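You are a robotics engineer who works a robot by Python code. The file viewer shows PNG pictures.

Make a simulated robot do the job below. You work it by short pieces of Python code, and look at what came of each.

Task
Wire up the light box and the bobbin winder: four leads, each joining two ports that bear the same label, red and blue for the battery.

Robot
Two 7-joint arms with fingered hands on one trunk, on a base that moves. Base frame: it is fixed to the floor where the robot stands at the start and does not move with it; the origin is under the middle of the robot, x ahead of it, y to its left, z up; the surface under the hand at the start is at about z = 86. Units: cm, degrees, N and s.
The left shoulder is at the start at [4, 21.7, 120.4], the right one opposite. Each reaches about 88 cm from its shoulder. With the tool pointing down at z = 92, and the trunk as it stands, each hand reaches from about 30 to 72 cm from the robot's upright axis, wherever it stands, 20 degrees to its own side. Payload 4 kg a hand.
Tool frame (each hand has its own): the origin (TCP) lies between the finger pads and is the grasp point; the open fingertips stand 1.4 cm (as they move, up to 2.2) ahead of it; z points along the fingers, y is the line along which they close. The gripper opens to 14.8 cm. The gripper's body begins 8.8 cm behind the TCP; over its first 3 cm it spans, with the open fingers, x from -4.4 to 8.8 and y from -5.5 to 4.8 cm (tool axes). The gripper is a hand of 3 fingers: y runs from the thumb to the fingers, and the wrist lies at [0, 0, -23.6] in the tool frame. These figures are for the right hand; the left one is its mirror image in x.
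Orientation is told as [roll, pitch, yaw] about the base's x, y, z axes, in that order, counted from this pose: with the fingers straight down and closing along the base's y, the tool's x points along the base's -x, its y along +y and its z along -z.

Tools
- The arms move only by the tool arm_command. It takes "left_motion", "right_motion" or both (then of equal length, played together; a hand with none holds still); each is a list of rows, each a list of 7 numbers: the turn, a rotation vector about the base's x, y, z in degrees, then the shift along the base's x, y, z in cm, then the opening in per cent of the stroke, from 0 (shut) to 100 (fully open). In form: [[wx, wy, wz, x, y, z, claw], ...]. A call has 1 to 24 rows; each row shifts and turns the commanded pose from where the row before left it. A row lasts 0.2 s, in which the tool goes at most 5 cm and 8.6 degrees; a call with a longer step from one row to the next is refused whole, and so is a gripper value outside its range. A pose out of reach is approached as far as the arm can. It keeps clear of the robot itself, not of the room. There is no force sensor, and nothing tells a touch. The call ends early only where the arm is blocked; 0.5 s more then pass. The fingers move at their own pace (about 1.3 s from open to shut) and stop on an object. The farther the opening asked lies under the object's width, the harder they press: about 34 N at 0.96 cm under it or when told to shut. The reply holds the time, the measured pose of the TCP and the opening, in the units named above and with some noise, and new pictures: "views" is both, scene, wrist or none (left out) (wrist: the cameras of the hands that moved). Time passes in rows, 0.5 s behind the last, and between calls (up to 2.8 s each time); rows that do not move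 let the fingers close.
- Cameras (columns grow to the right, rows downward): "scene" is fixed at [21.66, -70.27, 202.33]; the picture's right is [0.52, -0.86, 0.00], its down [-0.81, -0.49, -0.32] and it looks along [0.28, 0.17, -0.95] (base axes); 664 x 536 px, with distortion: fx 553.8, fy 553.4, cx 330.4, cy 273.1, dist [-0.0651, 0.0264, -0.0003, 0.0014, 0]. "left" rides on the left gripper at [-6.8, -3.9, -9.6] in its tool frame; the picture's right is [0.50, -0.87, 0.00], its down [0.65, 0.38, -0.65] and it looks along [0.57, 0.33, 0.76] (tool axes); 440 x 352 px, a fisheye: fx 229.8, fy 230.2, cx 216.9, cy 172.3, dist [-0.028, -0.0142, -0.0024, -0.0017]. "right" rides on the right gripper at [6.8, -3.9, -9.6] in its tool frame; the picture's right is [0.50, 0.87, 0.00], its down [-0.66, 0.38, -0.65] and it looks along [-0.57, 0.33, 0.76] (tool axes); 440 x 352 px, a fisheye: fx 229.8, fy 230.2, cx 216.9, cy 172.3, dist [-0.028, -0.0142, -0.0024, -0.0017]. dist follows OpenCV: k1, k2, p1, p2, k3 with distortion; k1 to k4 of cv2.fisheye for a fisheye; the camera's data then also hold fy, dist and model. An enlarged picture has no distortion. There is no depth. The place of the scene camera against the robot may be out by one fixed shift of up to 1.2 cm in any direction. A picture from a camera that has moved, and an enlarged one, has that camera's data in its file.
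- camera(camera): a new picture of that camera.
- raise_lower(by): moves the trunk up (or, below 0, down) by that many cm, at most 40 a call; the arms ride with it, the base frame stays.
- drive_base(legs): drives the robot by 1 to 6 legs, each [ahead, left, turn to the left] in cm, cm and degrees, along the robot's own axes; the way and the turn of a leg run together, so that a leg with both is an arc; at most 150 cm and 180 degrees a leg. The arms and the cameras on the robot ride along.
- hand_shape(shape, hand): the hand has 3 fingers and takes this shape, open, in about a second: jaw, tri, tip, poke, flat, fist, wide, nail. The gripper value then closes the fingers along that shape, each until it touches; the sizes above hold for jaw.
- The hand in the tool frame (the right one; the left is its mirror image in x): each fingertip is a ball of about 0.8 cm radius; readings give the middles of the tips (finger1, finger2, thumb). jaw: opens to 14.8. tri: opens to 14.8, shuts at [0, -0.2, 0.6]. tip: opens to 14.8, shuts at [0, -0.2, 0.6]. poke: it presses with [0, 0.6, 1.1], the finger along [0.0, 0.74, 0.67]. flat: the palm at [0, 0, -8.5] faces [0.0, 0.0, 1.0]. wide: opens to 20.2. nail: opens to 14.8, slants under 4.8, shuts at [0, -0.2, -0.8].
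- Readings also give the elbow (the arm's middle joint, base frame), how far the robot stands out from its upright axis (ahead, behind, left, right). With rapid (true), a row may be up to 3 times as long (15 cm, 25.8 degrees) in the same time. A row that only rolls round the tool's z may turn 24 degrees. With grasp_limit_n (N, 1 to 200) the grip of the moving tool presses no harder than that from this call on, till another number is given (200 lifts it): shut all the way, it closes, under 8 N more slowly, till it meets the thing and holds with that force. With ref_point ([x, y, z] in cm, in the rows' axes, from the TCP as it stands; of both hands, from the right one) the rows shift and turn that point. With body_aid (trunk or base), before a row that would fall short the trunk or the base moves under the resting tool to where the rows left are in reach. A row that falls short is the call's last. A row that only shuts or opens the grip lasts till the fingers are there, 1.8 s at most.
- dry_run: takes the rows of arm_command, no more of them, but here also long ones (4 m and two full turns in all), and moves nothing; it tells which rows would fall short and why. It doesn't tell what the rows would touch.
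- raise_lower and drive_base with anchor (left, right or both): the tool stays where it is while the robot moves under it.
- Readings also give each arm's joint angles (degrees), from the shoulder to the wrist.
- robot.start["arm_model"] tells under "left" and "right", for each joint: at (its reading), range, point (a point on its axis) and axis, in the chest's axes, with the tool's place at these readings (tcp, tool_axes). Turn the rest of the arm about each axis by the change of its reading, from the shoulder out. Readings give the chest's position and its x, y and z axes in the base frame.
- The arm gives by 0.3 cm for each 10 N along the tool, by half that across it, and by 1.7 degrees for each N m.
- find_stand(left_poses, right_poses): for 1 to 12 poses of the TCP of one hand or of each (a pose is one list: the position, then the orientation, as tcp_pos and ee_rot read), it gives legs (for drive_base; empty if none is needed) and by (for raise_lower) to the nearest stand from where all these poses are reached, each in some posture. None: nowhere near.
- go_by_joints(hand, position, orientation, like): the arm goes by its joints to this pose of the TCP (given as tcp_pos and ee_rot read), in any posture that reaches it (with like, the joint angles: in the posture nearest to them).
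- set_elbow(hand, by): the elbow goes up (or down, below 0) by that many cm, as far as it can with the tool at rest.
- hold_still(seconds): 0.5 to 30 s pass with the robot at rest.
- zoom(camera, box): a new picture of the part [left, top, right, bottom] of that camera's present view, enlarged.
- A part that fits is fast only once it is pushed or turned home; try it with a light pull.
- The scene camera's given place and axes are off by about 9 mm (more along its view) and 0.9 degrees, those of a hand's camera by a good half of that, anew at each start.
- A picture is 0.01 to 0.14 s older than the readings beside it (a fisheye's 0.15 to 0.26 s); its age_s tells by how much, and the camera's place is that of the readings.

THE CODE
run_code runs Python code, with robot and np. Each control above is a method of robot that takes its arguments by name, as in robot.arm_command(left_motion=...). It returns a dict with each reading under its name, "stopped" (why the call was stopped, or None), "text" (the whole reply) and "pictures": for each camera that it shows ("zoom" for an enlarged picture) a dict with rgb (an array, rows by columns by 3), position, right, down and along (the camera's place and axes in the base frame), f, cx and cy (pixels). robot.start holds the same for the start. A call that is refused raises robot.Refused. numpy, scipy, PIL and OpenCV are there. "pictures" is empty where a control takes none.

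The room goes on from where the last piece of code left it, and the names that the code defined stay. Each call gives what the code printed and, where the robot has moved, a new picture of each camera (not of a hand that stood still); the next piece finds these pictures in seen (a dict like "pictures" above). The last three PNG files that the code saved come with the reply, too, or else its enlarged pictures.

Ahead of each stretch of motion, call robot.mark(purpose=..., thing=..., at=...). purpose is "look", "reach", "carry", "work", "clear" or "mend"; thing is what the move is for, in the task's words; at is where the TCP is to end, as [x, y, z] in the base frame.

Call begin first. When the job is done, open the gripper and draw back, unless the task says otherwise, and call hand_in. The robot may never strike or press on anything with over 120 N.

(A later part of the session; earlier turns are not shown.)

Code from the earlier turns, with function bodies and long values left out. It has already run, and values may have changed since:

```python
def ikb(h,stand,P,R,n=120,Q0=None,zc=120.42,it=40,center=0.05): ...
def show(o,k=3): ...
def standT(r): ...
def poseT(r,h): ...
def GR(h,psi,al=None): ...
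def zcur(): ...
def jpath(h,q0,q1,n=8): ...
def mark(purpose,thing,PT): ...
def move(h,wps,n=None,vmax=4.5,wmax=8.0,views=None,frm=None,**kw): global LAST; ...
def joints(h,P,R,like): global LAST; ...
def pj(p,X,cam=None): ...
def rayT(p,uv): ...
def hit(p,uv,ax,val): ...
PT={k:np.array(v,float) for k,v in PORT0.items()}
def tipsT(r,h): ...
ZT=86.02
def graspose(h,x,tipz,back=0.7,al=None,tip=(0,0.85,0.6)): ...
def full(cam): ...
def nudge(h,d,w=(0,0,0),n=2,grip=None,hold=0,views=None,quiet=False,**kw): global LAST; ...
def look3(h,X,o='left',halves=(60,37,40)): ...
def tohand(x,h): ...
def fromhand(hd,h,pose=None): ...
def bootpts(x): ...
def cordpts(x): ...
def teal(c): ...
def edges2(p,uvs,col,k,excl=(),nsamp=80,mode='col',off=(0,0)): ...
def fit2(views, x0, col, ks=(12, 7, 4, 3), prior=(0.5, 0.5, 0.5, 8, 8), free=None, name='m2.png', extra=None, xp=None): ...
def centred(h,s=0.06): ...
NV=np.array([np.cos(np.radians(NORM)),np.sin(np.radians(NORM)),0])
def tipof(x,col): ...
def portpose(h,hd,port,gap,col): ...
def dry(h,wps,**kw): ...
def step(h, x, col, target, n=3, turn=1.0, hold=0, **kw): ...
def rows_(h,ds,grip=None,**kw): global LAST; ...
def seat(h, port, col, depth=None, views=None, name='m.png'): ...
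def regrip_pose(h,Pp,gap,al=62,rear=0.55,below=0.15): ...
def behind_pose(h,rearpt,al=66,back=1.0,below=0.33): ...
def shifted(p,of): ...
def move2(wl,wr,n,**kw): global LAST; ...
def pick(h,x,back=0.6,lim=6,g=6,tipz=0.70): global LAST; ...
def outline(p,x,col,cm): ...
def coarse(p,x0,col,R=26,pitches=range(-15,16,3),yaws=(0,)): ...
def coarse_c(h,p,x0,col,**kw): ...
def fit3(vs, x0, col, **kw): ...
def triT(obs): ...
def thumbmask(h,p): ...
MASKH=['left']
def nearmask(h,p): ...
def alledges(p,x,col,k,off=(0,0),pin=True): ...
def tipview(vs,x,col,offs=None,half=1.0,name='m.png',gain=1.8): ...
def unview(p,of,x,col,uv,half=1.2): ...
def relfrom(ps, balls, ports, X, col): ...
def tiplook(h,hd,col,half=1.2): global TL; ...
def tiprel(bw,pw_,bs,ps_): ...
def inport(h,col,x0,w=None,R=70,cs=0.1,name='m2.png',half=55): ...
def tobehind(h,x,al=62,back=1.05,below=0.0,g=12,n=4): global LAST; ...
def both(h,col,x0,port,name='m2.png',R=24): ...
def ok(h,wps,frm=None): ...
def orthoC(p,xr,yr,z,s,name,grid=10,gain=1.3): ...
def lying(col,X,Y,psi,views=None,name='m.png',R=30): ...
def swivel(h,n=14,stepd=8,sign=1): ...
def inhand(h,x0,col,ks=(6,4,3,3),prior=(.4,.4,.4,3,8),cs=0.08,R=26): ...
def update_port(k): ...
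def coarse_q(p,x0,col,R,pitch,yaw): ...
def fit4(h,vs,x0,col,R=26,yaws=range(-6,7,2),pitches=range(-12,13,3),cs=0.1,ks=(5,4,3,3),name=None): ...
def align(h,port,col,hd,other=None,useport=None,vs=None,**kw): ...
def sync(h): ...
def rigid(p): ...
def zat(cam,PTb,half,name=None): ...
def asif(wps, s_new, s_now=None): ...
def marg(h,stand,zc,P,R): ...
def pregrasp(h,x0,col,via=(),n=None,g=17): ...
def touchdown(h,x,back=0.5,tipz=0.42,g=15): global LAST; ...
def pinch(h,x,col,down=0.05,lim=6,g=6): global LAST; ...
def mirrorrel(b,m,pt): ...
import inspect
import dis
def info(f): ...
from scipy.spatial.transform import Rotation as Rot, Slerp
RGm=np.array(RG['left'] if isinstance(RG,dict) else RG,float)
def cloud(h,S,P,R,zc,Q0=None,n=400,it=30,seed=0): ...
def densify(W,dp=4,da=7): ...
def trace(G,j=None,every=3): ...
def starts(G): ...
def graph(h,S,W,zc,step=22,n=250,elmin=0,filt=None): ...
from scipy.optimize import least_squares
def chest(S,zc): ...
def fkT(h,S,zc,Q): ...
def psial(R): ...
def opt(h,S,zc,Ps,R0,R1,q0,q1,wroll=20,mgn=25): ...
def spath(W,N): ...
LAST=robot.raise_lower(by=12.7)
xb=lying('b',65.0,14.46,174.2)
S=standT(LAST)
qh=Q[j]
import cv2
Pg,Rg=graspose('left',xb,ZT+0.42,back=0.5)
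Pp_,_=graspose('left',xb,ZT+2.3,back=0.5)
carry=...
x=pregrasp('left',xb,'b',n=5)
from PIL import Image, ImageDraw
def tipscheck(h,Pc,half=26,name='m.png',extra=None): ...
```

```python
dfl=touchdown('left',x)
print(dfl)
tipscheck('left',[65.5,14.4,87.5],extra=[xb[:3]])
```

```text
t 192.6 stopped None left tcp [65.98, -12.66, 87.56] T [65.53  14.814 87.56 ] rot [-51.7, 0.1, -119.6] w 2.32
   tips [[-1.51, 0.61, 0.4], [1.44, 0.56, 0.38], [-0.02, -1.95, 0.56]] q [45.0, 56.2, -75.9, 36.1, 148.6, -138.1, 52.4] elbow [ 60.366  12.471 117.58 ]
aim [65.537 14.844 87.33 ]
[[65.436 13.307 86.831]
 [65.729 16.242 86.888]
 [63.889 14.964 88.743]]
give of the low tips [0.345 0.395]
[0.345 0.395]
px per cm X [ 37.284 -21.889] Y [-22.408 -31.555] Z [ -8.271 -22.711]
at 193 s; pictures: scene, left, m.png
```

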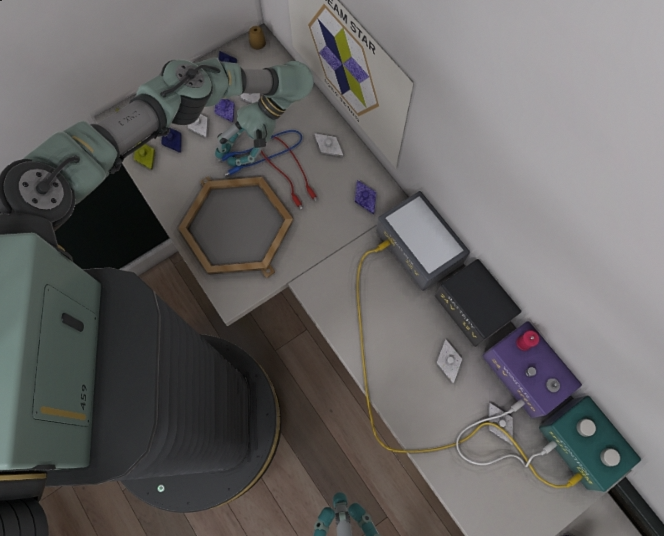

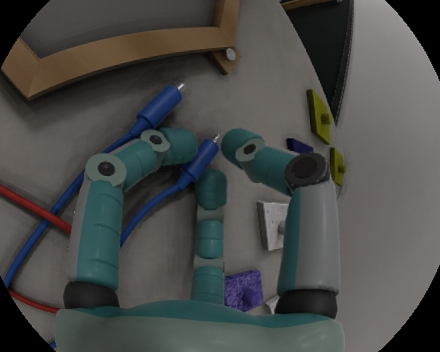

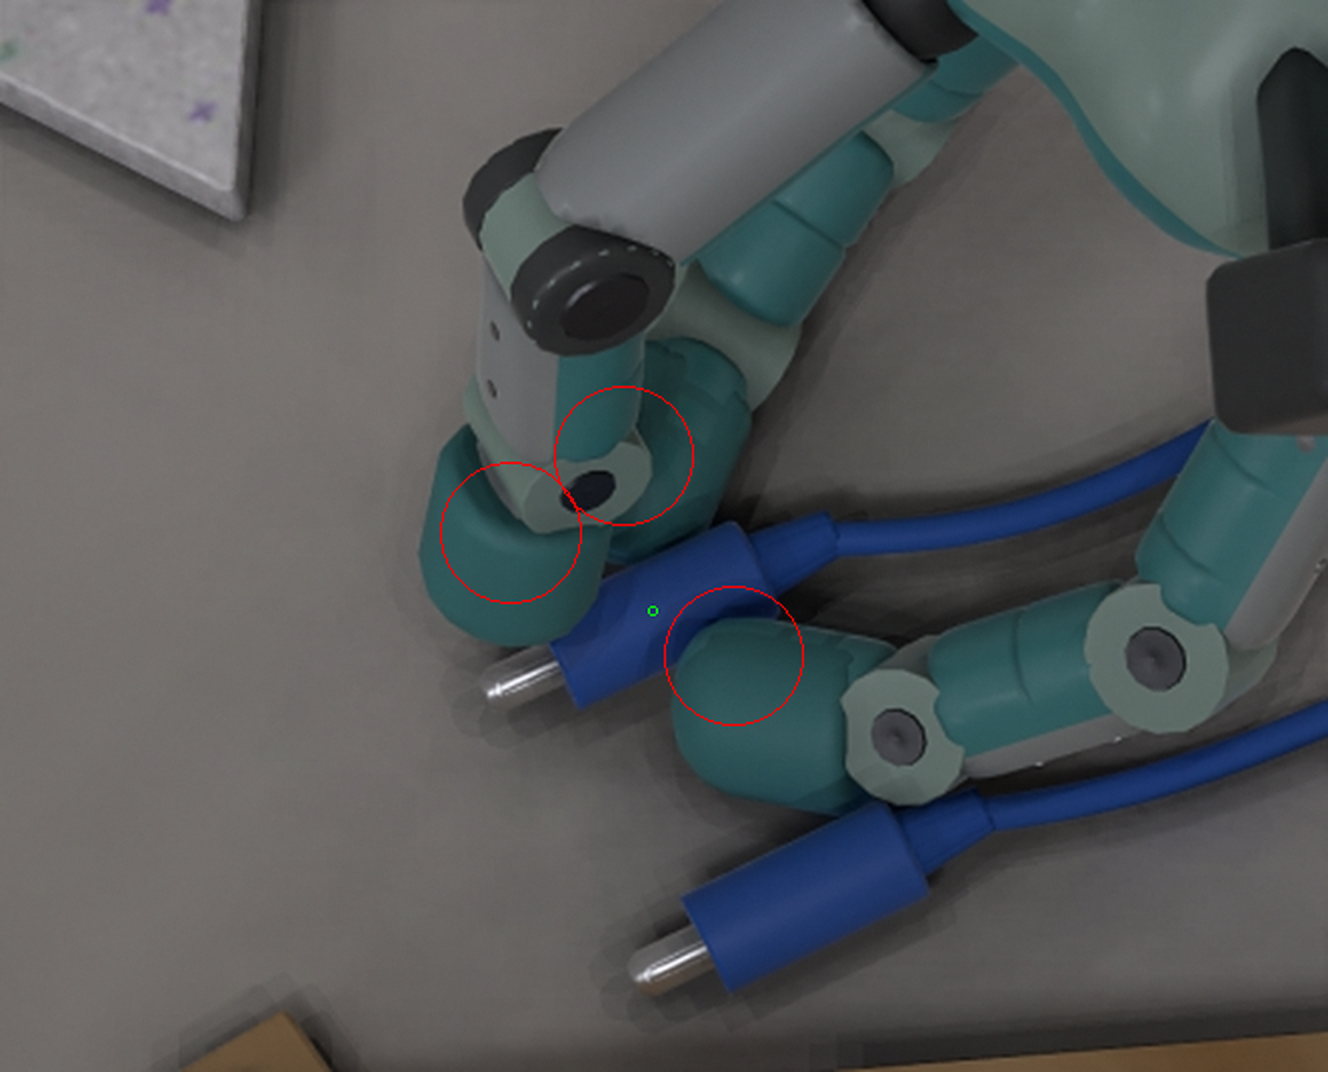

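```python
x=pinch('left',x,'b',down=0.03)
print(x)
```

```text
t 202.8 stopped None left tcp [66.04, -12.62, 87.3] T [65.569 14.875 87.3  ] rot [-52.0, -0.2, -119.6] w 1.95
   tips [[-1.21, 0.32, 0.26], [1.21, 0.4, 0.3], [-0.05, -1.2, 0.34]] q [45.0, 55.4, -76.0, 34.6, 148.8, -138.6, 51.7] elbow [ 60.359  12.337 117.02 ]
coarse 96 [ 65.09   14.855  86.62  174.153  -0.149] -4 0
plug [ 65.032  14.928  86.504 173.11   -2.766] sd [0.055 0.064 0.094 1.098 1.698] offs [0. 0.] [[12, 18, 16]]
tips-plug (fwd,left,up) [[-0.55, 1.2, 0.39], [-0.53, -1.22, 0.29], [0.47, 0.05, 1.53]]
inhand (array([-0.   ,  0.295,  0.916]), array([ 0.016, -0.577,  0.817]))
[ 65.032  14.928  86.504 173.11   -2.766]
at 203 s; pictures: scene, left, m.png
```

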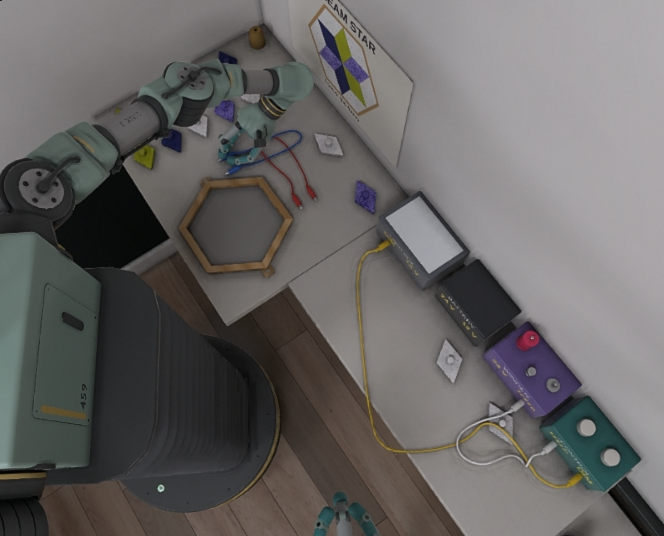

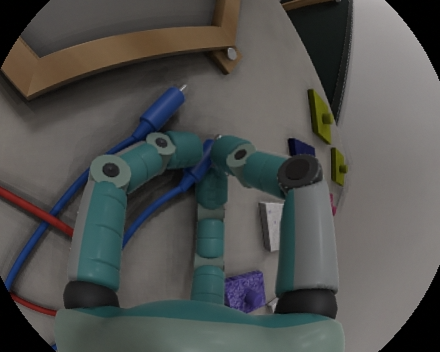

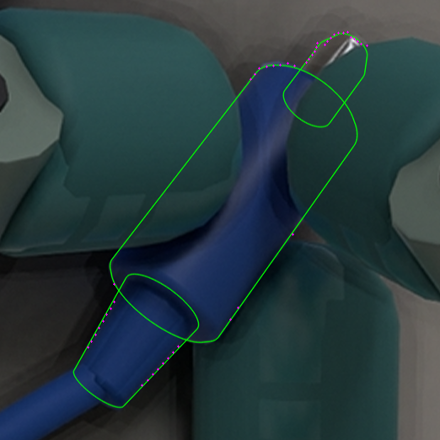

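```python
HD=tohand(x,'left')
P0,R0=poseT(LAST,'left')[:2]
wps=[(P0+np.array([-0.2,0,1.5]),GR('left',174,51),6),(np.array([64.0,14.9,92]),GR('left',173,45),6)]
mark('carry','blue lead, first plug to the battery 24 V port',PT['B24']-NV*3)
if dry('left',wps):
    move('left',wps,n=6)
    x=inhand('left',fromhand(HD,'left'),'b')
```

```text
2 every row is in reach
t 204.8 stopped None left tcp [64.49, -11.83, 92.02] T [63.832 14.978 92.02 ] rot [-45.4, 0.4, -120.7] w 1.94
   tips [[-1.2, 0.42, 0.43], [1.19, 0.52, 0.35], [-0.05, -1.2, 0.34]] q [43.5, 71.9, -74.0, 67.4, 146.1, -127.4, 60.7] elbow [ 57.017  19.661 123.44 ]
   err [-0.168  0.078  0.02 ] [ 0.446  0.348 -0.099]
coarse 125 [ 63.427  14.999  91.131 171.923  -3.356] -4 0
plug [ 63.375  15.061  91.055 171.26   -4.652] sd [0.051 0.069 0.101 1.13  1.807] offs [0. 0.] [[19, 18, 18]]
tips-plug (fwd,left,up) [[-0.49, 1.21, 0.36], [-0.55, -1.18, 0.36], [0.62, 0.1, 1.58]]
inhand (array([0.019, 0.361, 1.008]), array([ 0.028, -0.642,  0.766]))
at 205 s; pictures: scene, left, m.png
```

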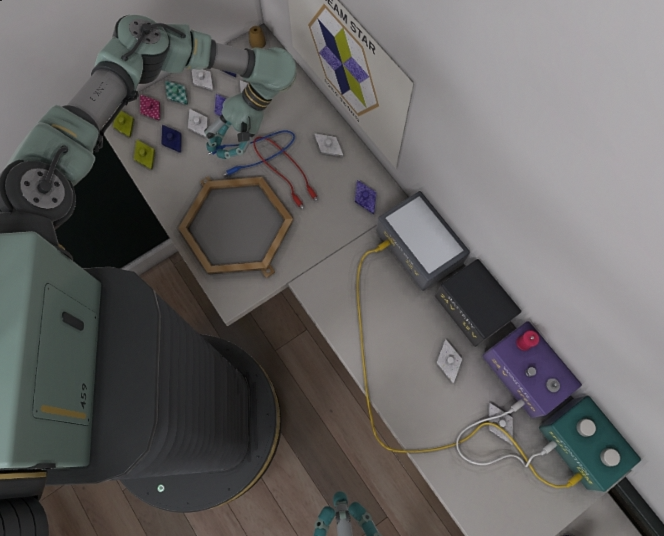

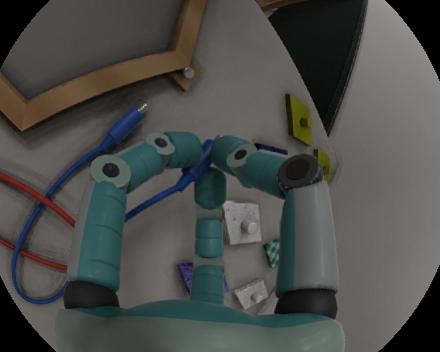

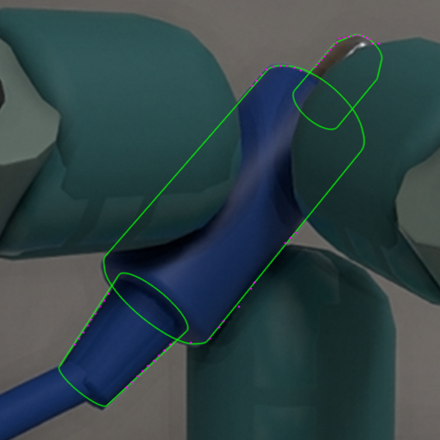

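```python
HD=tohand(x,'left')
wps=[(np.array([60.5,15,98]),GR('left',168,37),6),(np.array([59.5,14.5,104]),GR('left',162,27),6),(np.array([60,13.5,109]),GR('left',157,18),6)]
if dry('left',wps):
    move('left',wps,vmax=2.6,wmax=5)
    x=inhand('left',fromhand(HD,'left'),'b')
    z=zat('scene',np.array([70,10,92]),75); Image.fromarray(z['rgb']).save('s.png')
```

```text
6 every row is in reach
t 209.5 stopped None left tcp [60.56, -11.73, 109.09] T [ 60.191  13.496 109.09 ] rot [-17.6, -0.1, -136.7] w 1.94
   tips [[-1.2, 0.42, 0.43], [1.19, 0.52, 0.35], [-0.05, -1.2, 0.34]] q [49.7, 103.8, -61.0, 120.1, 137.1, -112.8, 62.3] elbow [ 46.622  29.393 138.28 ]
   err [ 0.191 -0.004  0.09 ] [-0.249 -0.329 -0.1  ]
coarse 129 [ 60.234  13.497 108.02  155.065 -29.454] 0 0
plug [ 60.231  13.48  108.064 155.265 -29.561] sd [0.036 0.059 0.114 1.321 1.887] offs [-0. -0.] [[29, 17, 17]]
tips-plug (fwd,left,up) [[-0.26, 1.19, 0.49], [-0.31, -1.2, 0.53], [1.29, 0.09, 1.06]]
inhand (array([0.003, 0.351, 0.965]), array([ 0.026, -0.68 ,  0.733]))
at 210 s; pictures: scene, left, m.png, s.png
```

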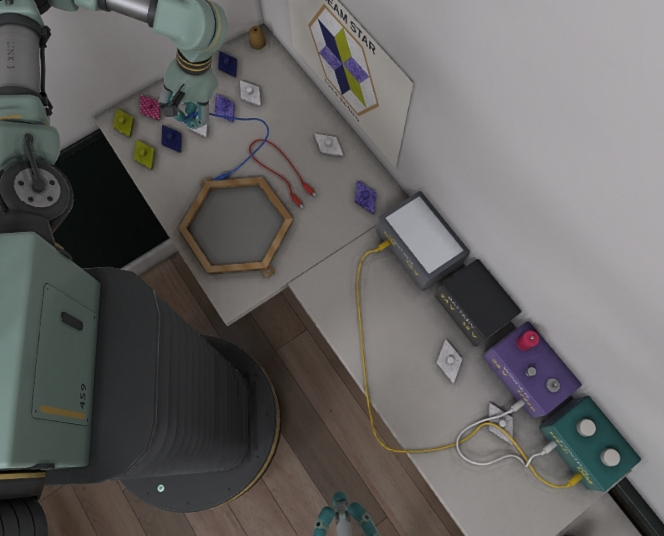

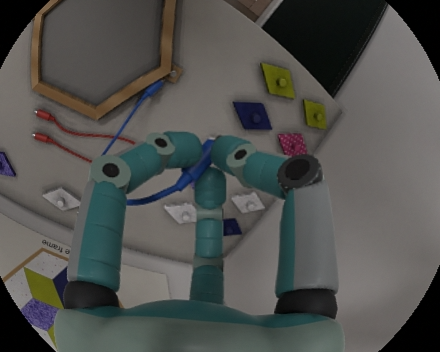

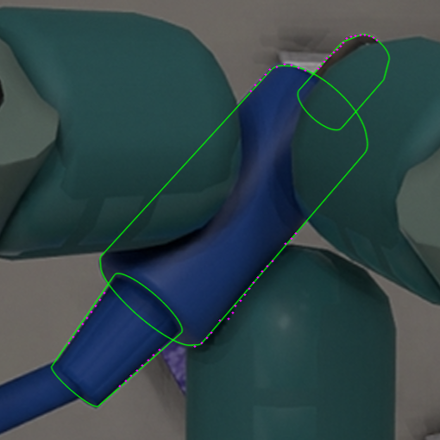

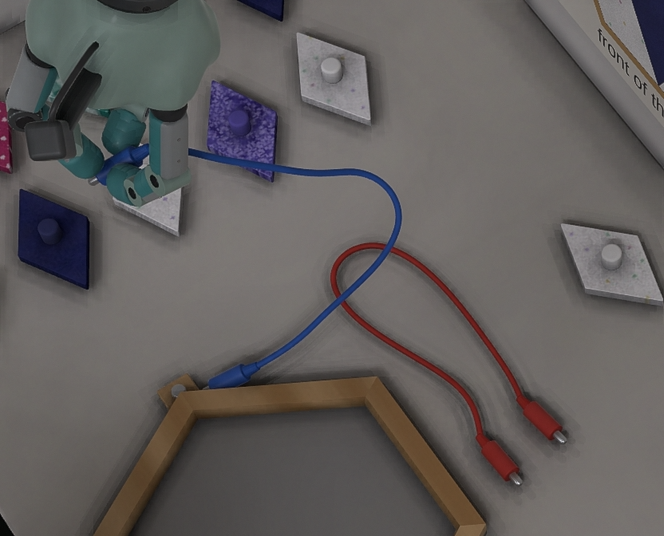

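```python
HD=tohand(x,'left')
for als in ((5,0,0),(2,-5,-5),(0,-8,-10)):
    wps=[(np.array([62.5,12,116]),GR('left',148,als[0]+3),6),(np.array([65.5,9,122]),GR('left',132,als[1]),6),(np.array([70,-5,124]),GR('left',95,als[2]),6),(np.array([72,-22,124]),GR('left',50,0),6)]
    print(als,ok('left',wps+carry[6:]))
    print([ (lambda o:(int(o[1][o[2]].max()) if o[2].any() else None))((lambda Q,mg,el:(Q,mg,(Q[:,2]<30)&(Q[:,5]<0)&(Q[:,4]>0)))(*cloud('left',S,w[0],w[1],zcur(),n=500))) for w in wps])
```

```text
(5, 0, 0) left hand would fall short: row 5, 6, 7, 8 (row 5: joint 1, 2 at its end (1 is at the shoulder); short by 9.0 cm and 15.0 degrees; another posture of the arm reaches the last pose; with body_aid the robot looks for a place from which the rows are in reach)
[23, 20, 17, 17]
(2, -5, -5) every row is in reach
[21, 22, 17, 17]
(0, -8, -10) every row is in reach
[20, 23, 18, 17]
at 213 s; pictures: scene
```

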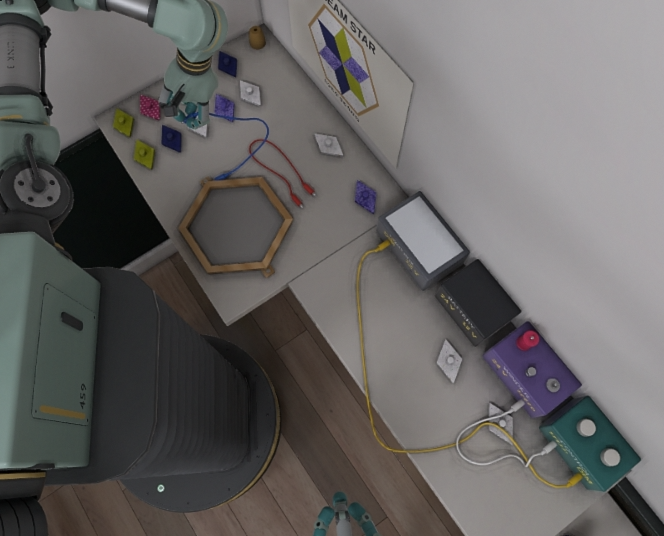

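```python
wps=[(np.array([62.5,12,116]),GR('left',148,4),6),(np.array([65.5,9,122]),GR('left',132,-7),6)]
if dry('left',wps,vmax=3,wmax=6):
    move('left',wps,vmax=3,wmax=6)
    x=inhand('left',fromhand(HD,'left'),'b')
    z=zat('scene',np.array([68,8,104]),110); Image.fromarray(z['rgb']).save('s.png')
```

```text
7 every row is in reach
t 217.6 stopped None left tcp [63.36, -17.86, 121.88] T [ 65.211   9.    121.88 ] rot [6.9, -0.2, -161.8] w 1.94
   tips [[-1.2, 0.42, 0.43], [1.19, 0.52, 0.35], [-0.05, -1.2, 0.34]] q [62.6, 106.9, -44.9, 121.8, 145.3, -116.2, 41.0] elbow [ 43.882  30.27  138.85 ]
   err [-0.289 -0.    -0.12 ] [-0.059  0.216 -0.2  ]
coarse 110 [ 65.492   8.678 120.938 129.569 -48.051] 2 -2
plug [ 65.547   8.694 120.873 128.26  -47.983] sd [0.074 0.02  0.086 1.959 2.278] offs [0. 0.] [[20, 8, 18]]
tips-plug (fwd,left,up) [[-0.09, 1.24, 0.64], [-0.04, -1.15, 0.72], [1.59, 0.2, 0.53]]
inhand (array([0.05 , 0.327, 1.054]), array([ 0.044, -0.752,  0.657]))
at 218 s; pictures: scene, left, m.png, s.png
```

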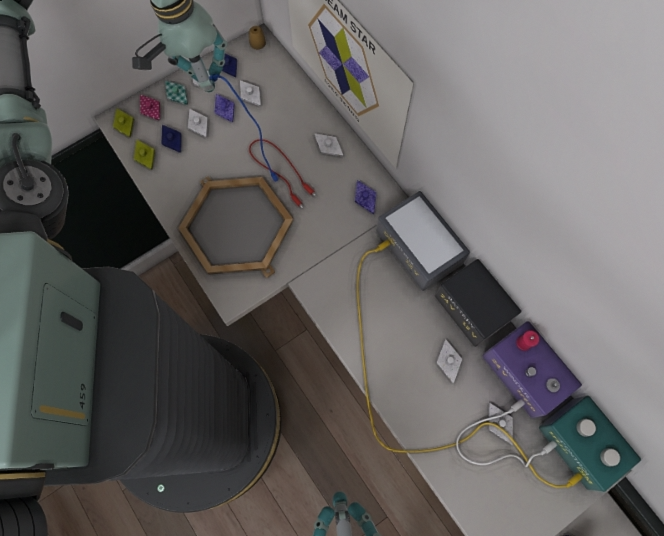

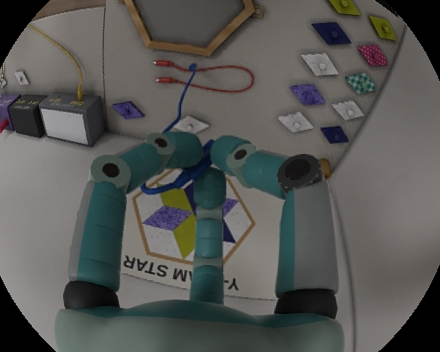

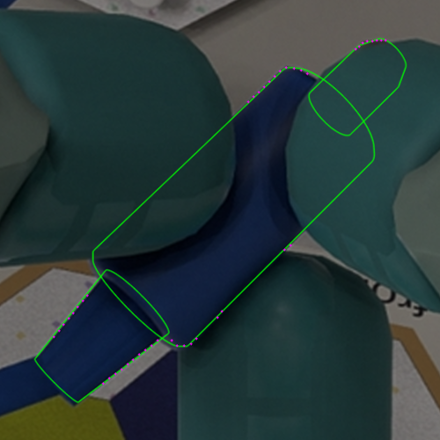

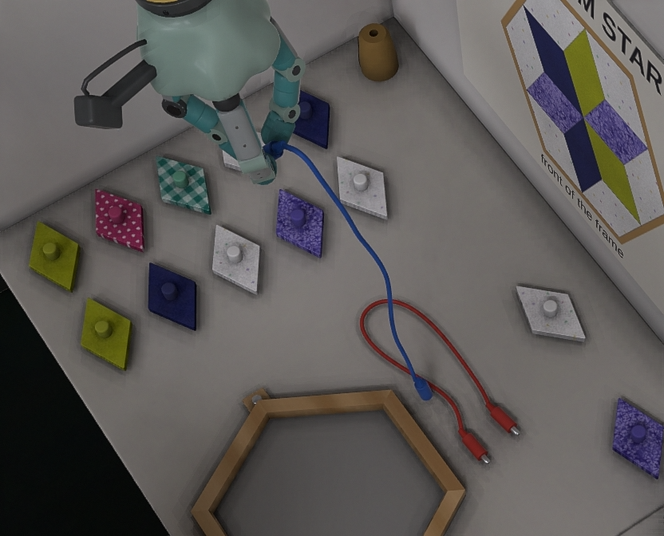

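```python
def ray(p,uv):
    a=hit(p,np.array(uv,float),2,80.0); b=hit(p,np.array(uv,float),2,100.0); d=a-b; return b,d/np.linalg.norm(d)
def tri(rs):
    A=sum(np.eye(3)-np.outer(d,d) for o,d in rs); b=sum((np.eye(3)-np.outer(d,d))@o for o,d in rs); P=np.linalg.solve(A,b)
    return P,[np.linalg.norm(np.cross(P-o,d)) for o,d in rs]
pl=full('left')
print(tri([ray(z,(423,390)),ray(pl,(193,66))]))
HD=tohand(x,'left')
wl=[(np.array([71,-4,123.]),GR('left',95,-8),6),(np.array([76,-19,122.]),GR('left',50,3),6),(np.array([75.5,-24,117.]),GR('left',38,12),6),(np.array([73.5,-34,108.]),GR('left',22,28),6),(np.array([73,-41.5,99.]),GR('left',6,42),6),(np.array([75,-43.3,93.]),GR('left',0,48),6)]
print(ok('left',wl+[(np.array([82,-43.3,89.7]),GR('left',0,48),6)]))
dry('left',wl,vmax=3.5,wmax=7)
```

```text
Traceback (most recent call last):
  File "code133", line 2, in ray
    a=hit(p,np.array(uv,float),2,80.0); b=hit(p,np.array(uv,float),2,100.0); d=a-b; return b,d/np.linalg.norm(d)
  File "code22", line 18, in hit
    o,d=rayT(p,uv); return o+d*(val-o[ax])/d[ax]
        ~~~~^^^^^^
  File "code22", line 16, in rayT
    o,R=camT(p); q={k:p[k] for k in ('f','cx','cy','fy','dist','model') if k in p}; q.update(position=o,right=R[0],down=R[1],along=R[2]); return o,ray(q,uv)
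        ~~~~^^^
  File "code22", line 6, in camT
    c=CAL[p['cam']] if cal is None else cal
          ~^^^^^^^
KeyError: 'cam'
at 220 s; pictures: none, as the robot has not moved
```

```python
def ray(p,uv):
    fy=p.get('fy',p['f']); Km=np.array([[p['f'],0,p['cx']],[0,fy,p['cy']],[0,0,1.]]); a=np.array(uv,float).reshape(1,1,2)
    if p.get('dist') is not None and len(p['dist'])==4: n=cv2.fisheye.undistortPoints(a,Km,np.array(p['dist'],float))[0,0]
    elif p.get('dist') is not None and len(p['dist'])==5: n=cv2.undistortPoints(a,Km,np.array(p['dist'],float))[0,0]
    else: n=np.array([(a[0,0,0]-p['cx'])/p['f'],(a[0,0,1]-p['cy'])/fy])
    d=n[0]*np.array(p['right'])+n[1]*np.array(p['down'])+np.array(p['along']); return d/np.linalg.norm(d)
import types,re
def gl(c):
    s=set(i.argval for i in dis.get_instructions(c) if i.opname=='LOAD_GLOBAL')
    for k in c.co_consts:
        if hasattr(k,'co_code'): s|=gl(k)
    return s
mine=set('ray tri chest opt cloud graph trace densify spath starts fkT psial info J D C V N K W S G Q P R p r z o c s k cp cr rad nrm Ps pl d u t v f h a j el mg al zc ps KL KR KK S5 S6 S7 sm s0 l1 l2 Kf Df qh Pg Rg carry xb wl als i t0 pts px off nm r_ z_ seenq'.split())
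for n_,f_ in list(globals().items()):
    if isinstance(f_,types.FunctionType) and f_.__code__.co_filename.startswith('code') and int(f_.__code__.co_filename[4:])<112:
        u_=gl(f_.__code__)&mine
        if u_: print(n_,f_.__code__.co_filename,u_)
print(cloud.__code__.co_filename)
print(pj(z,hit(z,(423,390),2,90.0)),pj(pl,hit(pl,(193,66),2,90.0)))
```

```text
onz code3 {'ray'}
onx code3 {'ray'}
rayT code22 {'ray'}
code115
[[423. 390.]] [[193.  66.]]
at 220 s; pictures: none, as the robot has not moved
```

```python
print(tri([rayT(z,(423,390)),rayT(pl,(193,66))]))
HD=tohand(x,'left')
wl=[(np.array([71,-4,123.]),GR('left',95,-8),6),(np.array([76,-19,122.]),GR('left',50,3),6),(np.array([75.5,-24,117.]),GR('left',38,12),6),(np.array([73.5,-34,108.]),GR('left',22,28),6),(np.array([73,-41.5,99.]),GR('left',6,42),6),(np.array([75,-43.3,93.]),GR('left',0,48),6)]
print(ok('left',wl+[(np.array([82,-43.3,89.7]),GR('left',0,48),6)]))
dry('left',wl,vmax=3.5,wmax=7)
```

```text
(array([71.281,  2.485, 88.349]), [np.float64(0.038823181605198945), np.float64(0.03882318160518318)])
every row is in reach
6 every row is in reach
at 220 s; pictures: scene, left
```

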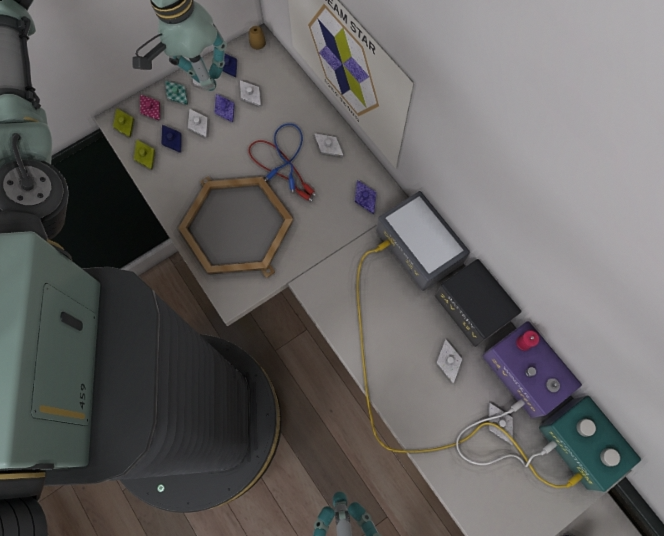

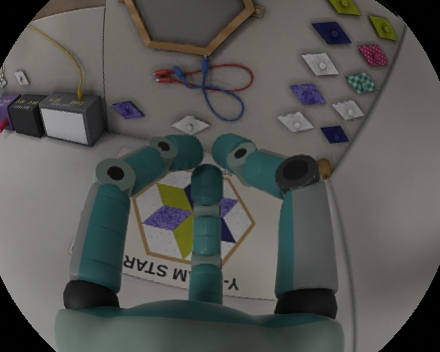

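```python
z=zat('scene',np.array([75,2,86.3]),70)
orthoC(z,(60,92),(-16,18),86.3,30,'o.png',grid=5)
z2=zat('left',np.array([75,2,86.3]),60)
orthoC(z2,(60,92),(-16,18),86.3,30,'o2.png',grid=5)
```

```text
at 220 s; pictures: o.png, o2.png
```

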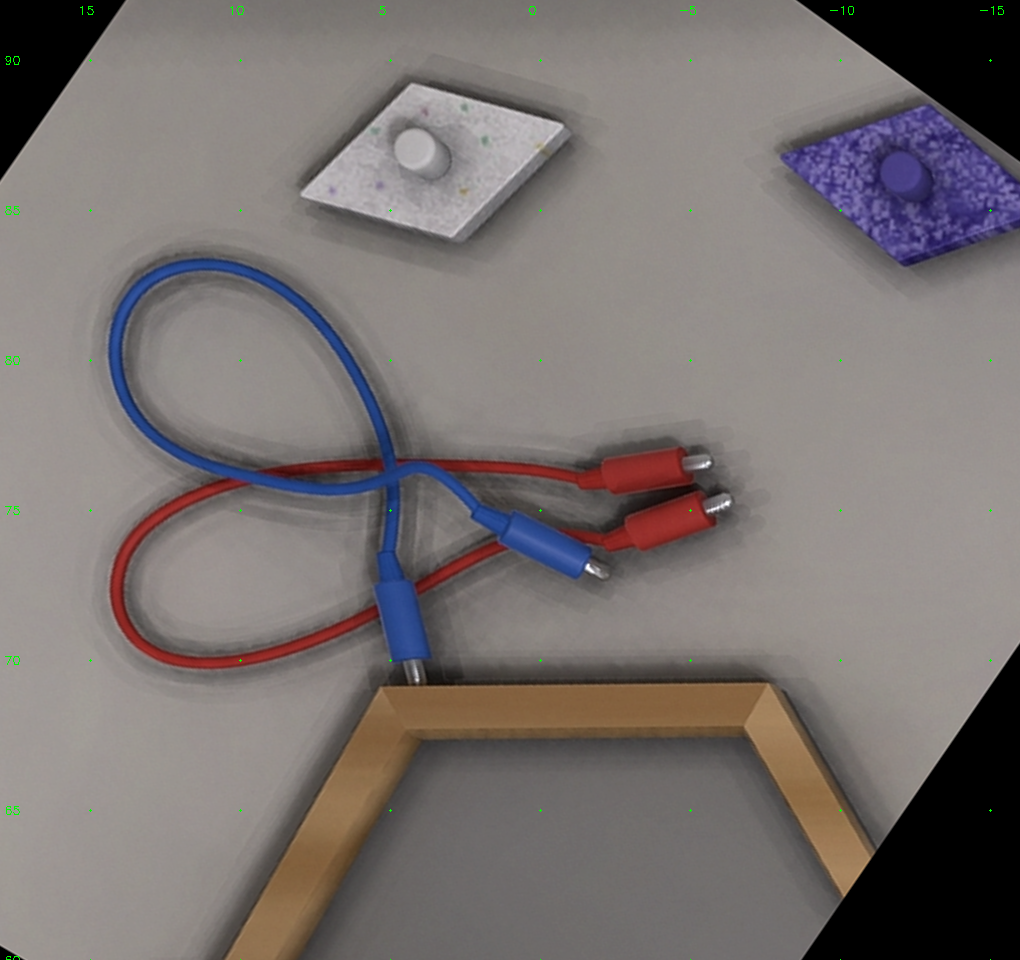

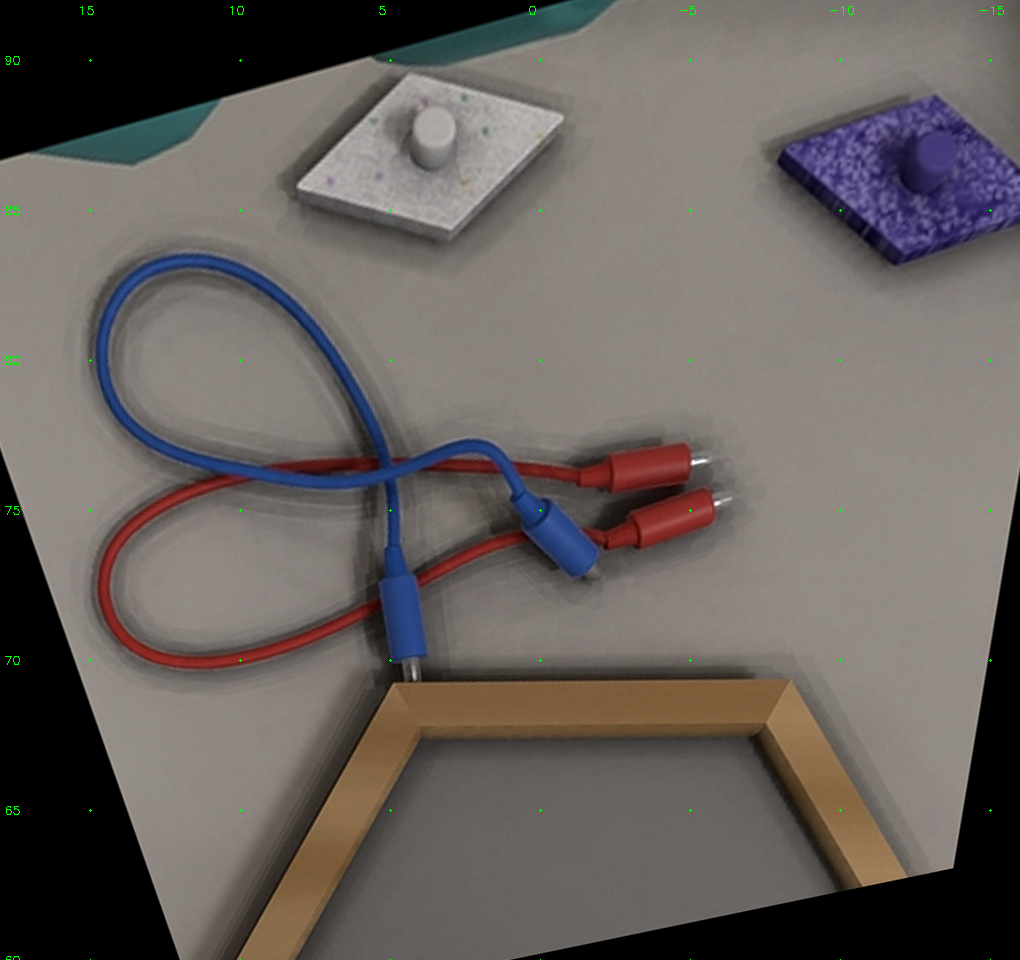

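```python
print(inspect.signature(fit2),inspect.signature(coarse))
a1=zat('scene',np.array([73.8,-0.2,87]),22); a2=zat('left',np.array([73.8,-0.2,87]),20)
ends=[]
for (Ys,Xs),(Yl,Xl) in ((((540-603)/30,90-(573-60)/30),((540-596)/30,90-(575-60)/30)),(((540-480)/30,90-(513-60)/30),((540-520)/30,90-(497-60)/30))):
    Pq,e=tri([rayT(z,pj(z,np.array([Xs,Ys,86.3]))[0]),rayT(z2,pj(z2,np.array([Xl,Yl,86.3]))[0])]); print(Pq,e); ends.append(Pq)
dv=ends[0]-ends[1]; print(np.linalg.norm(dv),np.degrees(np.arctan2(dv[1],dv[0])),np.degrees(np.arcsin(dv[2]/np.linalg.norm(dv))))
x0=np.r_[(ends[0]+ends[1])/2,np.degrees(np.arctan2(dv[1],dv[0])),np.degrees(np.arcsin(dv[2]/np.linalg.norm(dv)))]
MASKH[0]=None
xb=fit2([a1,a2],x0,'b',ks=(10,6,4,3),prior=(0.5,0.5,0.5,8,8),name='m.png')
```

```text
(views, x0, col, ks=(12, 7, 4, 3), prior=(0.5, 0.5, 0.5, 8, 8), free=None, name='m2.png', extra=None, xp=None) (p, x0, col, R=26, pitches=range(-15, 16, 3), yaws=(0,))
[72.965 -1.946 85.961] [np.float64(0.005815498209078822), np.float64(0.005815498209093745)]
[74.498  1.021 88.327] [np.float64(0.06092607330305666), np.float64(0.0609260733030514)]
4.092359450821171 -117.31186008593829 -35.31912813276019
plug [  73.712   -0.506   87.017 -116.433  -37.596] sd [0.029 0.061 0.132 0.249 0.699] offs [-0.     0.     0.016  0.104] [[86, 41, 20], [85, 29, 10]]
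at 220 s; pictures: m.png
```

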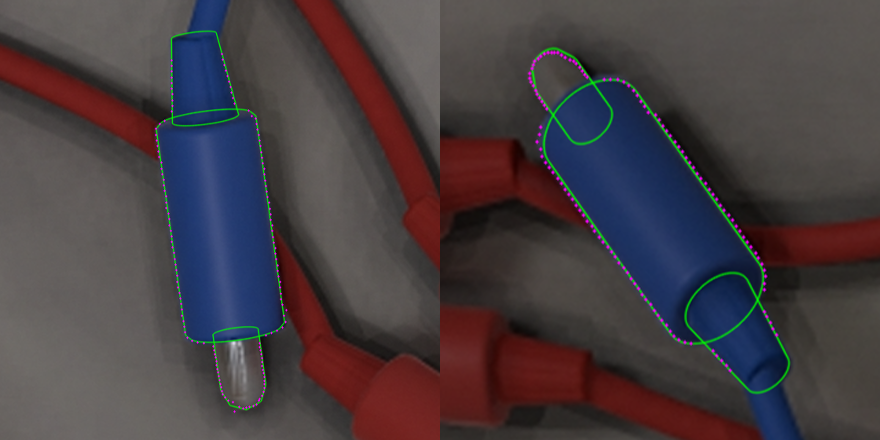

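```python
S=standT(LAST); q0=np.array(LAST['left_joint angles']); print(q0,zcur())
Wc=[(73.9,-0.2,88.2,-116.4,16),(73.9,0,93,-116,28),(74,0,104,-110,52),(74,0,118,-100,60),(74,-3,128,-95,62),(73,-26,128,-85,62),(72,-33,120,-80,60),(71,-42,106,-50,56),(73,-43.3,97,-15,55),(76,-43.3,92,0,55),(81.5,-43.3,89.5,0.5,55)]
G=graph('left',S,Wc,zcur(),elmin=102)
if G: trace(G,every=2); starts(G)
```

```text
[  62.6  106.9  -44.9  121.8  145.3 -116.2   41. ] 133.17
break at [ 74.  -3. 128. -95.  62.]
value -1000.0
[74, 0, 88, -116, 16] [87, 14, 133, 85, -72, -75, 17] 14 [66, -12, 129]
[74, 0, 93, -116, 28] [91, 21, 132, 80, -75, -91, 26] 14 [67, -8, 132]
[74, 0, 98, -113, 40] [105, 37, 147, 75, -99, -88, 36] 0 [67, 2, 138]
[74, 0, 104, -110, 52] [12, 58, 11, 72, -123, 132, -137] 31 [53, 19, 115]
[74, 0, 111, -105, 56] [105, 31, 123, 78, -51, -142, 64] 21 [67, -1, 139]
[74, 0, 118, -100, 60] [-44, 136, -42, 82, 13, 109, 172] 0 [61, 9, 149]
[74, -2, 125, -97, 61] [121, 25, 113, 88, -2, 164, 123] 0 [64, -3, 149]
[74, -7, 128, -93, 62] [10, 106, -18, 96, -33, 72, -104] 41 [50, 26, 143]
[74, -14, 128, -90, 62] [-65, 93, 75, 106, -58, 64, -70] 1 [53, 25, 134]
[73, -22, 128, -87, 62] [-58, 101, 64, 112, -59, 45, -52] 7 [57, 22, 137]
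[73, -28, 125, -83, 61] [41, 42, -3, 116, -129, 102, -42] 27 [61, 6, 115]
[72, -33, 120, -80, 60] [-51, 126, 32, 119, 158, 2, 121] 6 [62, 11, 146]
[72, -37, 114, -68, 58] [39, -22, 32, 123, 91, -164, -157] 0 [45, -27, 108]
[71, -40, 109, -56, 57] [57, 44, -70, 122, 44, -72, -104] 21 [64, 4, 119]
[71, -42, 104, -43, 56] [51, 34, -70, 117, 36, -88, -89] 27 [62, -2, 114]
[72, -43, 101, -29, 55] [42, 23, -63, 109, 29, -101, -82] 34 [58, -6, 108]
[73, -43, 97, -15, 55] [39, 15, -62, 98, 23, -109, -71] 37 [55, -11, 106]
[75, -43, 94, -5, 55] [43, 11, -68, 84, 25, -110, -58] 34 [55, -14, 108]
[79, -43, 91, 0, 55] [52, 9, -81, 69, 30, -102, -49] 32 [57, -16, 111]
[82, -43, 90, 0, 55] [57, 8, -89, 61, 33, -93, -48] 31 [58, -18, 113]
at 220 s; pictures: none, as the robot has not moved
```

```python
for w in Wc[:7]:
    r=ikb('left',S,np.array(w[:3],float),GR('left',w[3],w[4]),zc=zcur(),n=150)
    print(w,show(r,4))
def track(h,S,zc,W,q,every=2,mgn=35,pr=True):
    D=densify(W,dp=3,da=5); q=np.array(q,float); out=[]
    for i,d in enumerate(D):
        Rt=GR(h,d[3],d[4]); qp=q.copy(); z_=d[5] if len(d)>5 else zc
        def res(v):
            p,r,pts=fkT(h,S,z_,v); m=np.minimum(v-RGm[:,0],RGm[:,1]-v)
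            return np.r_[20*(p[0]-d[:3]),10*np.degrees(Rot.from_matrix(r[0]@Rt.T).as_rotvec()),0.25*(v-qp),0.2*np.maximum(0,mgn-m),3*np.maximum(0,3-m)]
        s=least_squares(res,q); q=s.x; p,r,pts=fkT(h,S,z_,q); m=np.minimum(q-RGm[:,0],RGm[:,1]-q).min(); out.append((q,m))
        if pr and (i%every==0 or i==len(D)-1): print(np.round(d).astype(int).tolist(),np.round(q).astype(int).tolist(),int(m),np.round(pts[0,3]).astype(int).tolist(),'e%.1f'%np.linalg.norm(p[0]-d[:3]))
    return out
```

```text
(73.9, -0.2, 88.2, -116.4, 16) [(59, [40, 73, -67, 85, -104, 72, -102], [57, 20, 124]), (51, [32, 71, -55, 85, 113, -76, 120], [56, 20, 122]), (30, [77, 7, 117, 84, -50, -96, 26], [64, -16, 124]), (26, [67, 3, 104, 85, 75, 113, 144], [62, -17, 119])]
(73.9, 0, 93, -116, 28) [(55, [40, 76, -63, 80, -89, 78, -117], [56, 21, 125]), (40, [12, 63, -13, 80, 124, -104, 122], [53, 20, 117]), (35, [76, 12, 112, 80, -39, -121, 40], [65, -12, 124]), (34, [74, 11, 108, 80, 58, 125, 135], [65, -13, 123])]
(74, 0, 104, -110, 52) [(41, [12, 72, -12, 72, -90, 108, -131], [53, 23, 122]), (36, [56, 82, -79, 72, -60, 92, -136], [55, 23, 129]), (22, [93, 29, 125, 72, 25, 138, 132], [67, -3, 133]), (19, [95, 31, 128, 72, -55, -133, 55], [67, -2, 134])]
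(74, 0, 118, -100, 60) [(56, [-8, 76, 22, 82, -81, 108, -111], [51, 26, 125]), (54, [86, 93, -93, 82, -56, 93, -118], [51, 27, 133]), (47, [12, 97, -28, 82, -44, 89, -125], [51, 26, 137]), (25, [-28, 122, -30, 82, -128, -91, 72], [56, 18, 148])]
(74, -3, 128, -95, 62) [(55, [6, 76, 24, 89, -85, 109, -90], [52, 25, 126]), (53, [102, 94, -90, 90, -61, 93, -96], [50, 27, 133]), (52, [51, 95, -45, 90, -54, 89, -100], [50, 27, 136]), (24, [138, 28, 123, 89, -72, -130, 75], [60, 2, 155])]
(73, -26, 128, -85, 62) [(30, [44, 52, -8, 114, -114, 92, -40], [61, 11, 119]), (30, [-35, 114, 31, 114, -33, 26, -62], [57, 18, 145]), (30, [77, 74, -63, 114, -83, 53, -34], [59, 19, 132]), (23, [44, 34, 9, 114, 127, -125, -149], [61, 2, 114])]
(72, -33, 120, -80, 60) [(25, [42, 49, -24, 119, -127, 77, -24], [61, 9, 117]), (25, [76, 65, -75, 119, -110, 41, -4], [62, 14, 130]), (19, [36, 22, 4, 119, 106, -121, -153], [57, -4, 108]), (18, [-48, 129, 27, 119, -68, -6, -6], [62, 9, 147])]
at 220 s; pictures: none, as the robot has not moved
```

```python
out=track('left',S,zcur(),Wc,[40,73,-67,85,-104,72,-102])
for Ph,alh in (((75.5,3,97),18),((72,3,102),25),((70,2,106),30)):
    r=[o for o in ikb('left',S,np.array(Ph,float),GR('left',-116.4,alh),zc=zcur(),n=150) if o[1][5]>0 and o[1][6]<0]
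    print(Ph,show(r,2))
    jpath('left',q0,r[0][1],n=10)
```

```text
[74, 0, 88, -116, 16] [40, 73, -67, 85, -104, 72, -102] 59 [57, 20, 124] e0.0
[74, 0, 91, -116, 24] [40, 75, -64, 82, -94, 75, -112] 59 [56, 21, 125] e0.0
[74, 0, 95, -115, 33] [40, 77, -62, 78, -84, 81, -121] 50 [56, 22, 126] e0.0
[74, 0, 100, -112, 42] [40, 79, -59, 75, -75, 88, -128] 43 [55, 23, 127] e0.0
[74, 0, 104, -110, 52] [39, 81, -58, 72, -66, 94, -134] 37 [55, 23, 128] e0.0
[74, 0, 110, -106, 55] [40, 86, -56, 77, -60, 93, -129] 43 [53, 25, 131] e0.0
[74, 0, 115, -102, 58] [42, 91, -54, 81, -55, 92, -123] 48 [52, 26, 133] e0.0
[74, -1, 120, -99, 60] [44, 95, -51, 85, -52, 90, -116] 52 [50, 27, 135] e0.0
[74, -2, 126, -96, 62] [47, 96, -46, 88, -53, 89, -105] 51 [50, 27, 136] e0.0
[74, -6, 128, -94, 62] [49, 94, -42, 94, -54, 82, -93] 49 [50, 27, 135] e0.0
[74, -12, 128, -91, 62] [51, 90, -40, 102, -59, 71, -76] 41 [52, 26, 134] e0.0
[73, -17, 128, -89, 62] [55, 83, -40, 108, -70, 65, -59] 35 [55, 23, 131] e0.0
[73, -23, 128, -86, 62] [60, 75, -42, 113, -83, 61, -41] 31 [58, 20, 129] e0.0
[73, -28, 126, -84, 62] [62, 69, -46, 116, -96, 58, -28] 28 [60, 17, 128] e0.0
[72, -31, 122, -81, 60] [59, 64, -49, 118, -108, 55, -17] 25 [61, 15, 126] e0.0
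[72, -34, 118, -75, 59] [55, 58, -52, 121, -130, 56, 0] 22 [62, 12, 122] e0.0
[72, -38, 113, -65, 58] [51, 49, -54, 124, -156, 66, 16] 7 [62, 8, 118] e0.0
[71, -40, 108, -55, 57] [56, 44, -68, 120, -172, 71, 33] -8 [63, 4, 118] e0.5
[71, -42, 105, -45, 56] [84, 35, -109, 116, -181, 73, 72] -17 [67, -4, 129] e0.9
[72, -43, 102, -35, 56] [104, 9, -147, 111, -179, 74, 119] -15 [64, -19, 140] e0.8
[72, -43, 100, -25, 55] [101, 1, -149, 105, -173, 79, 125] -8 [62, -23, 138] e0.5
[73, -43, 97, -15, 55] [96, -2, -148, 97, -167, 83, 125] -2 [61, -25, 135] e0.3
[75, -43, 94, -5, 55] [88, -3, -145, 84, -162, 86, 121] 1 [60, -26, 130] e0.1
[78, -43, 91, 0, 55] [82, -2, -142, 72, -161, 84, 115] 2 [60, -25, 126] e0.0
[82, -43, 90, 0, 55] [77, -1, -139, 61, -161, 78, 111] 3 [60, -24, 123] e0.0
(75.5, 3, 97) [(58, [39, 79, -54, 86, -105, 87, -111], [55, 23, 127]), (9, [-57, 117, 4, 86, -47, 49, -122], [61, 16, 140])]
[ 65.   9. 122.] [ 63.  11. 145.] [ 43.  30. 139.]
[ 74.   8. 122.] [ 65.  11. 144.] [ 45.  29. 138.]
[ 83.   8. 125.] [ 68.  11. 142.] [ 47.  29. 138.]
[ 90.   6. 129.] [ 70.  11. 140.] [ 48.  28. 137.]
[ 94.   3. 133.] [ 72.  10. 138.] [ 50.  27. 136.]
[ 94.  -2. 134.] [ 74.  10. 135.] [ 51.  27. 134.]
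[ 92.  -7. 131.] [ 75.  10. 132.] [ 52.  26. 133.]
[ 88. -10. 124.] [ 76.  10. 129.] [ 53.  25. 132.]
[ 83. -10. 114.] [ 77.  10. 126.] [ 54.  24. 130.]
[ 79.  -5. 104.] [ 78.  10. 123.] [ 55.  23. 129.]
[76.  3. 97.] [ 79.  10. 119.] [ 55.  23. 127.]
(72, 3, 102) [(52, [3, 81, -10, 92, -104, 97, -115], [52, 25, 127]), (52, [48, 87, -65, 92, -91, 85, -113], [53, 25, 131])]
[ 65.   9. 122.] [ 63.  11. 145.] [ 43.  30. 139.]
[ 74.   7. 123.] [ 65.  10. 145.] [ 45.  29. 139.]
[ 83.   6. 127.] [ 67.  10. 143.] [ 47.  28. 138.]
[ 89.   3. 132.] [ 69.   9. 142.] [ 48.  28. 138.]
[ 92.  -1. 137.] [ 71.   9. 140.] [ 50.  27. 137.]
[ 91.  -6. 139.] [ 72.   9. 138.] [ 51.  27. 135.]
[ 87. -10. 136.] [ 74.   9. 135.] [ 52.  26. 134.]
[ 83. -13. 129.] [ 75.   9. 133.] [ 52.  26. 132.]
[ 79. -11. 119.] [ 76.  10. 130.] [ 53.  25. 131.]
[ 75.  -6. 110.] [ 76.  11. 127.] [ 53.  25. 129.]
[ 72.   3. 102.] [ 76.  12. 123.] [ 52.  25. 127.]
(70, 2, 106) [(48, [-16, 83, 11, 96, -97, 98, -114], [51, 26, 129]), (48, [29, 91, -43, 96, -85, 87, -114], [52, 26, 133])]
[ 65.   9. 122.] [ 63.  11. 145.] [ 43.  30. 139.]
[ 74.   7. 123.] [ 65.  10. 145.] [ 45.  29. 139.]
[ 83.   5. 127.] [ 67.   9. 144.] [ 47.  28. 139.]
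[ 89.   2. 133.] [ 68.   8. 143.] [ 49.  28. 139.]
[ 91.  -3. 138.] [ 70.   8. 141.] [ 50.  27. 138.]
[ 89.  -8. 140.] [ 72.   8. 139.] [ 51.  26. 136.]
[ 86. -12. 138.] [ 73.   8. 137.] [ 52.  26. 135.]
[ 81. -14. 132.] [ 74.   8. 134.] [ 52.  26. 133.]
[ 77. -12. 123.] [ 75.   9. 132.] [ 52.  26. 132.]
[ 73.  -7. 113.] [ 75.  11. 129.] [ 52.  26. 130.]
[ 70.   2. 106.] [ 75.  13. 126.] [ 51.  26. 129.]
at 220 s; pictures: none, as the robot has not moved
```

```python
for Ph,alh in (((64,-1,110),25),((65,3,108),15),((62,0,106),22)):
    r=[o for o in ikb('left',S,np.array(Ph,float),GR('left',-116.4,alh),zc=zcur(),n=150) if o[1][5]>0 and o[1][6]<0]
    Q,mg,el=cloud('left',S,Ph,GR('left',-116.4,alh),zcur(),n=800)
    k=np.where((Q[:,5]>0)&(Q[:,6]<0)&(mg>25))[0]; j=k[np.abs(Q[k,0]-50).argmin()]
    p,r_,pts=fkT('left',S,zcur(),np.linspace(q0,Q[j],30))
    print(Ph,np.round(Q[j]).astype(int).tolist(),int(mg[j]),'max X',p[:,0].max().round(1),'min Y',p[:,1].min().round(1),'wrist maxY',pts[:,:,1].max().round(1))
```

```text
(64, -1, 110) [50, 97, -59, 117, -90, 85, -95] 27 max X 86.8 min Y -13.6 wrist maxY 29.9
(65, 3, 108) [51, 99, -61, 118, -101, 87, -93] 25 max X 86.8 min Y -12.7 wrist maxY 29.9
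Traceback (most recent call last):
  File "code141", line 4, in <module>
    k=np.where((Q[:,5]>0)&(Q[:,6]<0)&(mg>25))[0]; j=k[np.abs(Q[k,0]-50).argmin()]
                                                      ~~~~~~~~~~~~~~~~~~~~~~~~^^
ValueError: attempt to get argmin of an empty sequence
at 220 s; pictures: none, as the robot has not moved
```

```python
mark('mend','blue lead, pick it up again after it slipped',np.array([73.9,-0.2,88.2]))
joints('left',np.array([64,-1,110.]),GR('left',-116.4,25),[50,97,-59,117,-90,85,-95])
def WP(h,W,g=6): return [(np.array(w[:3],float),GR(h,w[3],w[4]),g) for w in W]
def probe(h,wps):
    P,R,g=wps[-1]; o=[ok(h,wps)[:150]]
    for a in (90,-90):
        o.append(ok(h,wps+[(P,R@Rot.from_euler('z',a,degrees=True).as_matrix(),g)])[:110])
    return o
head=[(73.9,-0.2,88.2,-116.4,16),(73.9,0,93,-116,28),(74,0,104,-110,54),(74,0,118,-100,64),(74,-3,128,-95,66)]
for a in (62,70,78):
    tail=[(73,-26,128,-85,a),(72,-33,120,-78,a),(71,-42,106,-50,a-4),(73,-43.3,97,-15,57),(76,-43.3,92,0,55),(81.5,-43.3,89.5,0.5,55)]
    print(a,probe('left',WP('left',head+tail)))
```

```text
t 226.8 stopped None left tcp [58.19, -26.66, 110.03] T [ 63.996  -1.134 110.03 ] rot [-25.2, 0.3, -50.0] w 0.84
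   tips [[-1.03, 0.6, 0.61], [0.93, 0.62, 0.53], [0.06, -1.3, 0.69]] q [49.6, 97.8, -57.7, 118.4, -89.5, 83.7, -93.8] elbow [ 49.006  27.958 136.02 ]
   err [-0.004 -0.134  0.03 ] [-0.046  0.358  0.001]
62 ['left hand would fall short: row 8, 9, 10, 11 (row 8: joint 1, 2 at its end (1 is at the shoulder); short by 5.9 cm and 10.0 degrees; another posture o', 'left hand would fall short: row 8, 9, 10, 11, 12 (row 8: joint 1, 2 at its end (1 is at the shoulder); short b', 'left hand would fall short: row 8, 9, 10, 11, 12 (row 8: joint 1, 2 at its end (1 is at the shoulder); short b']
70 ['every row is in reach', 'every row is in reach', 'every row is in reach']
78 ['every row is in reach', 'every row is in reach', 'every row is in reach']
at 227 s; pictures: scene, left
```

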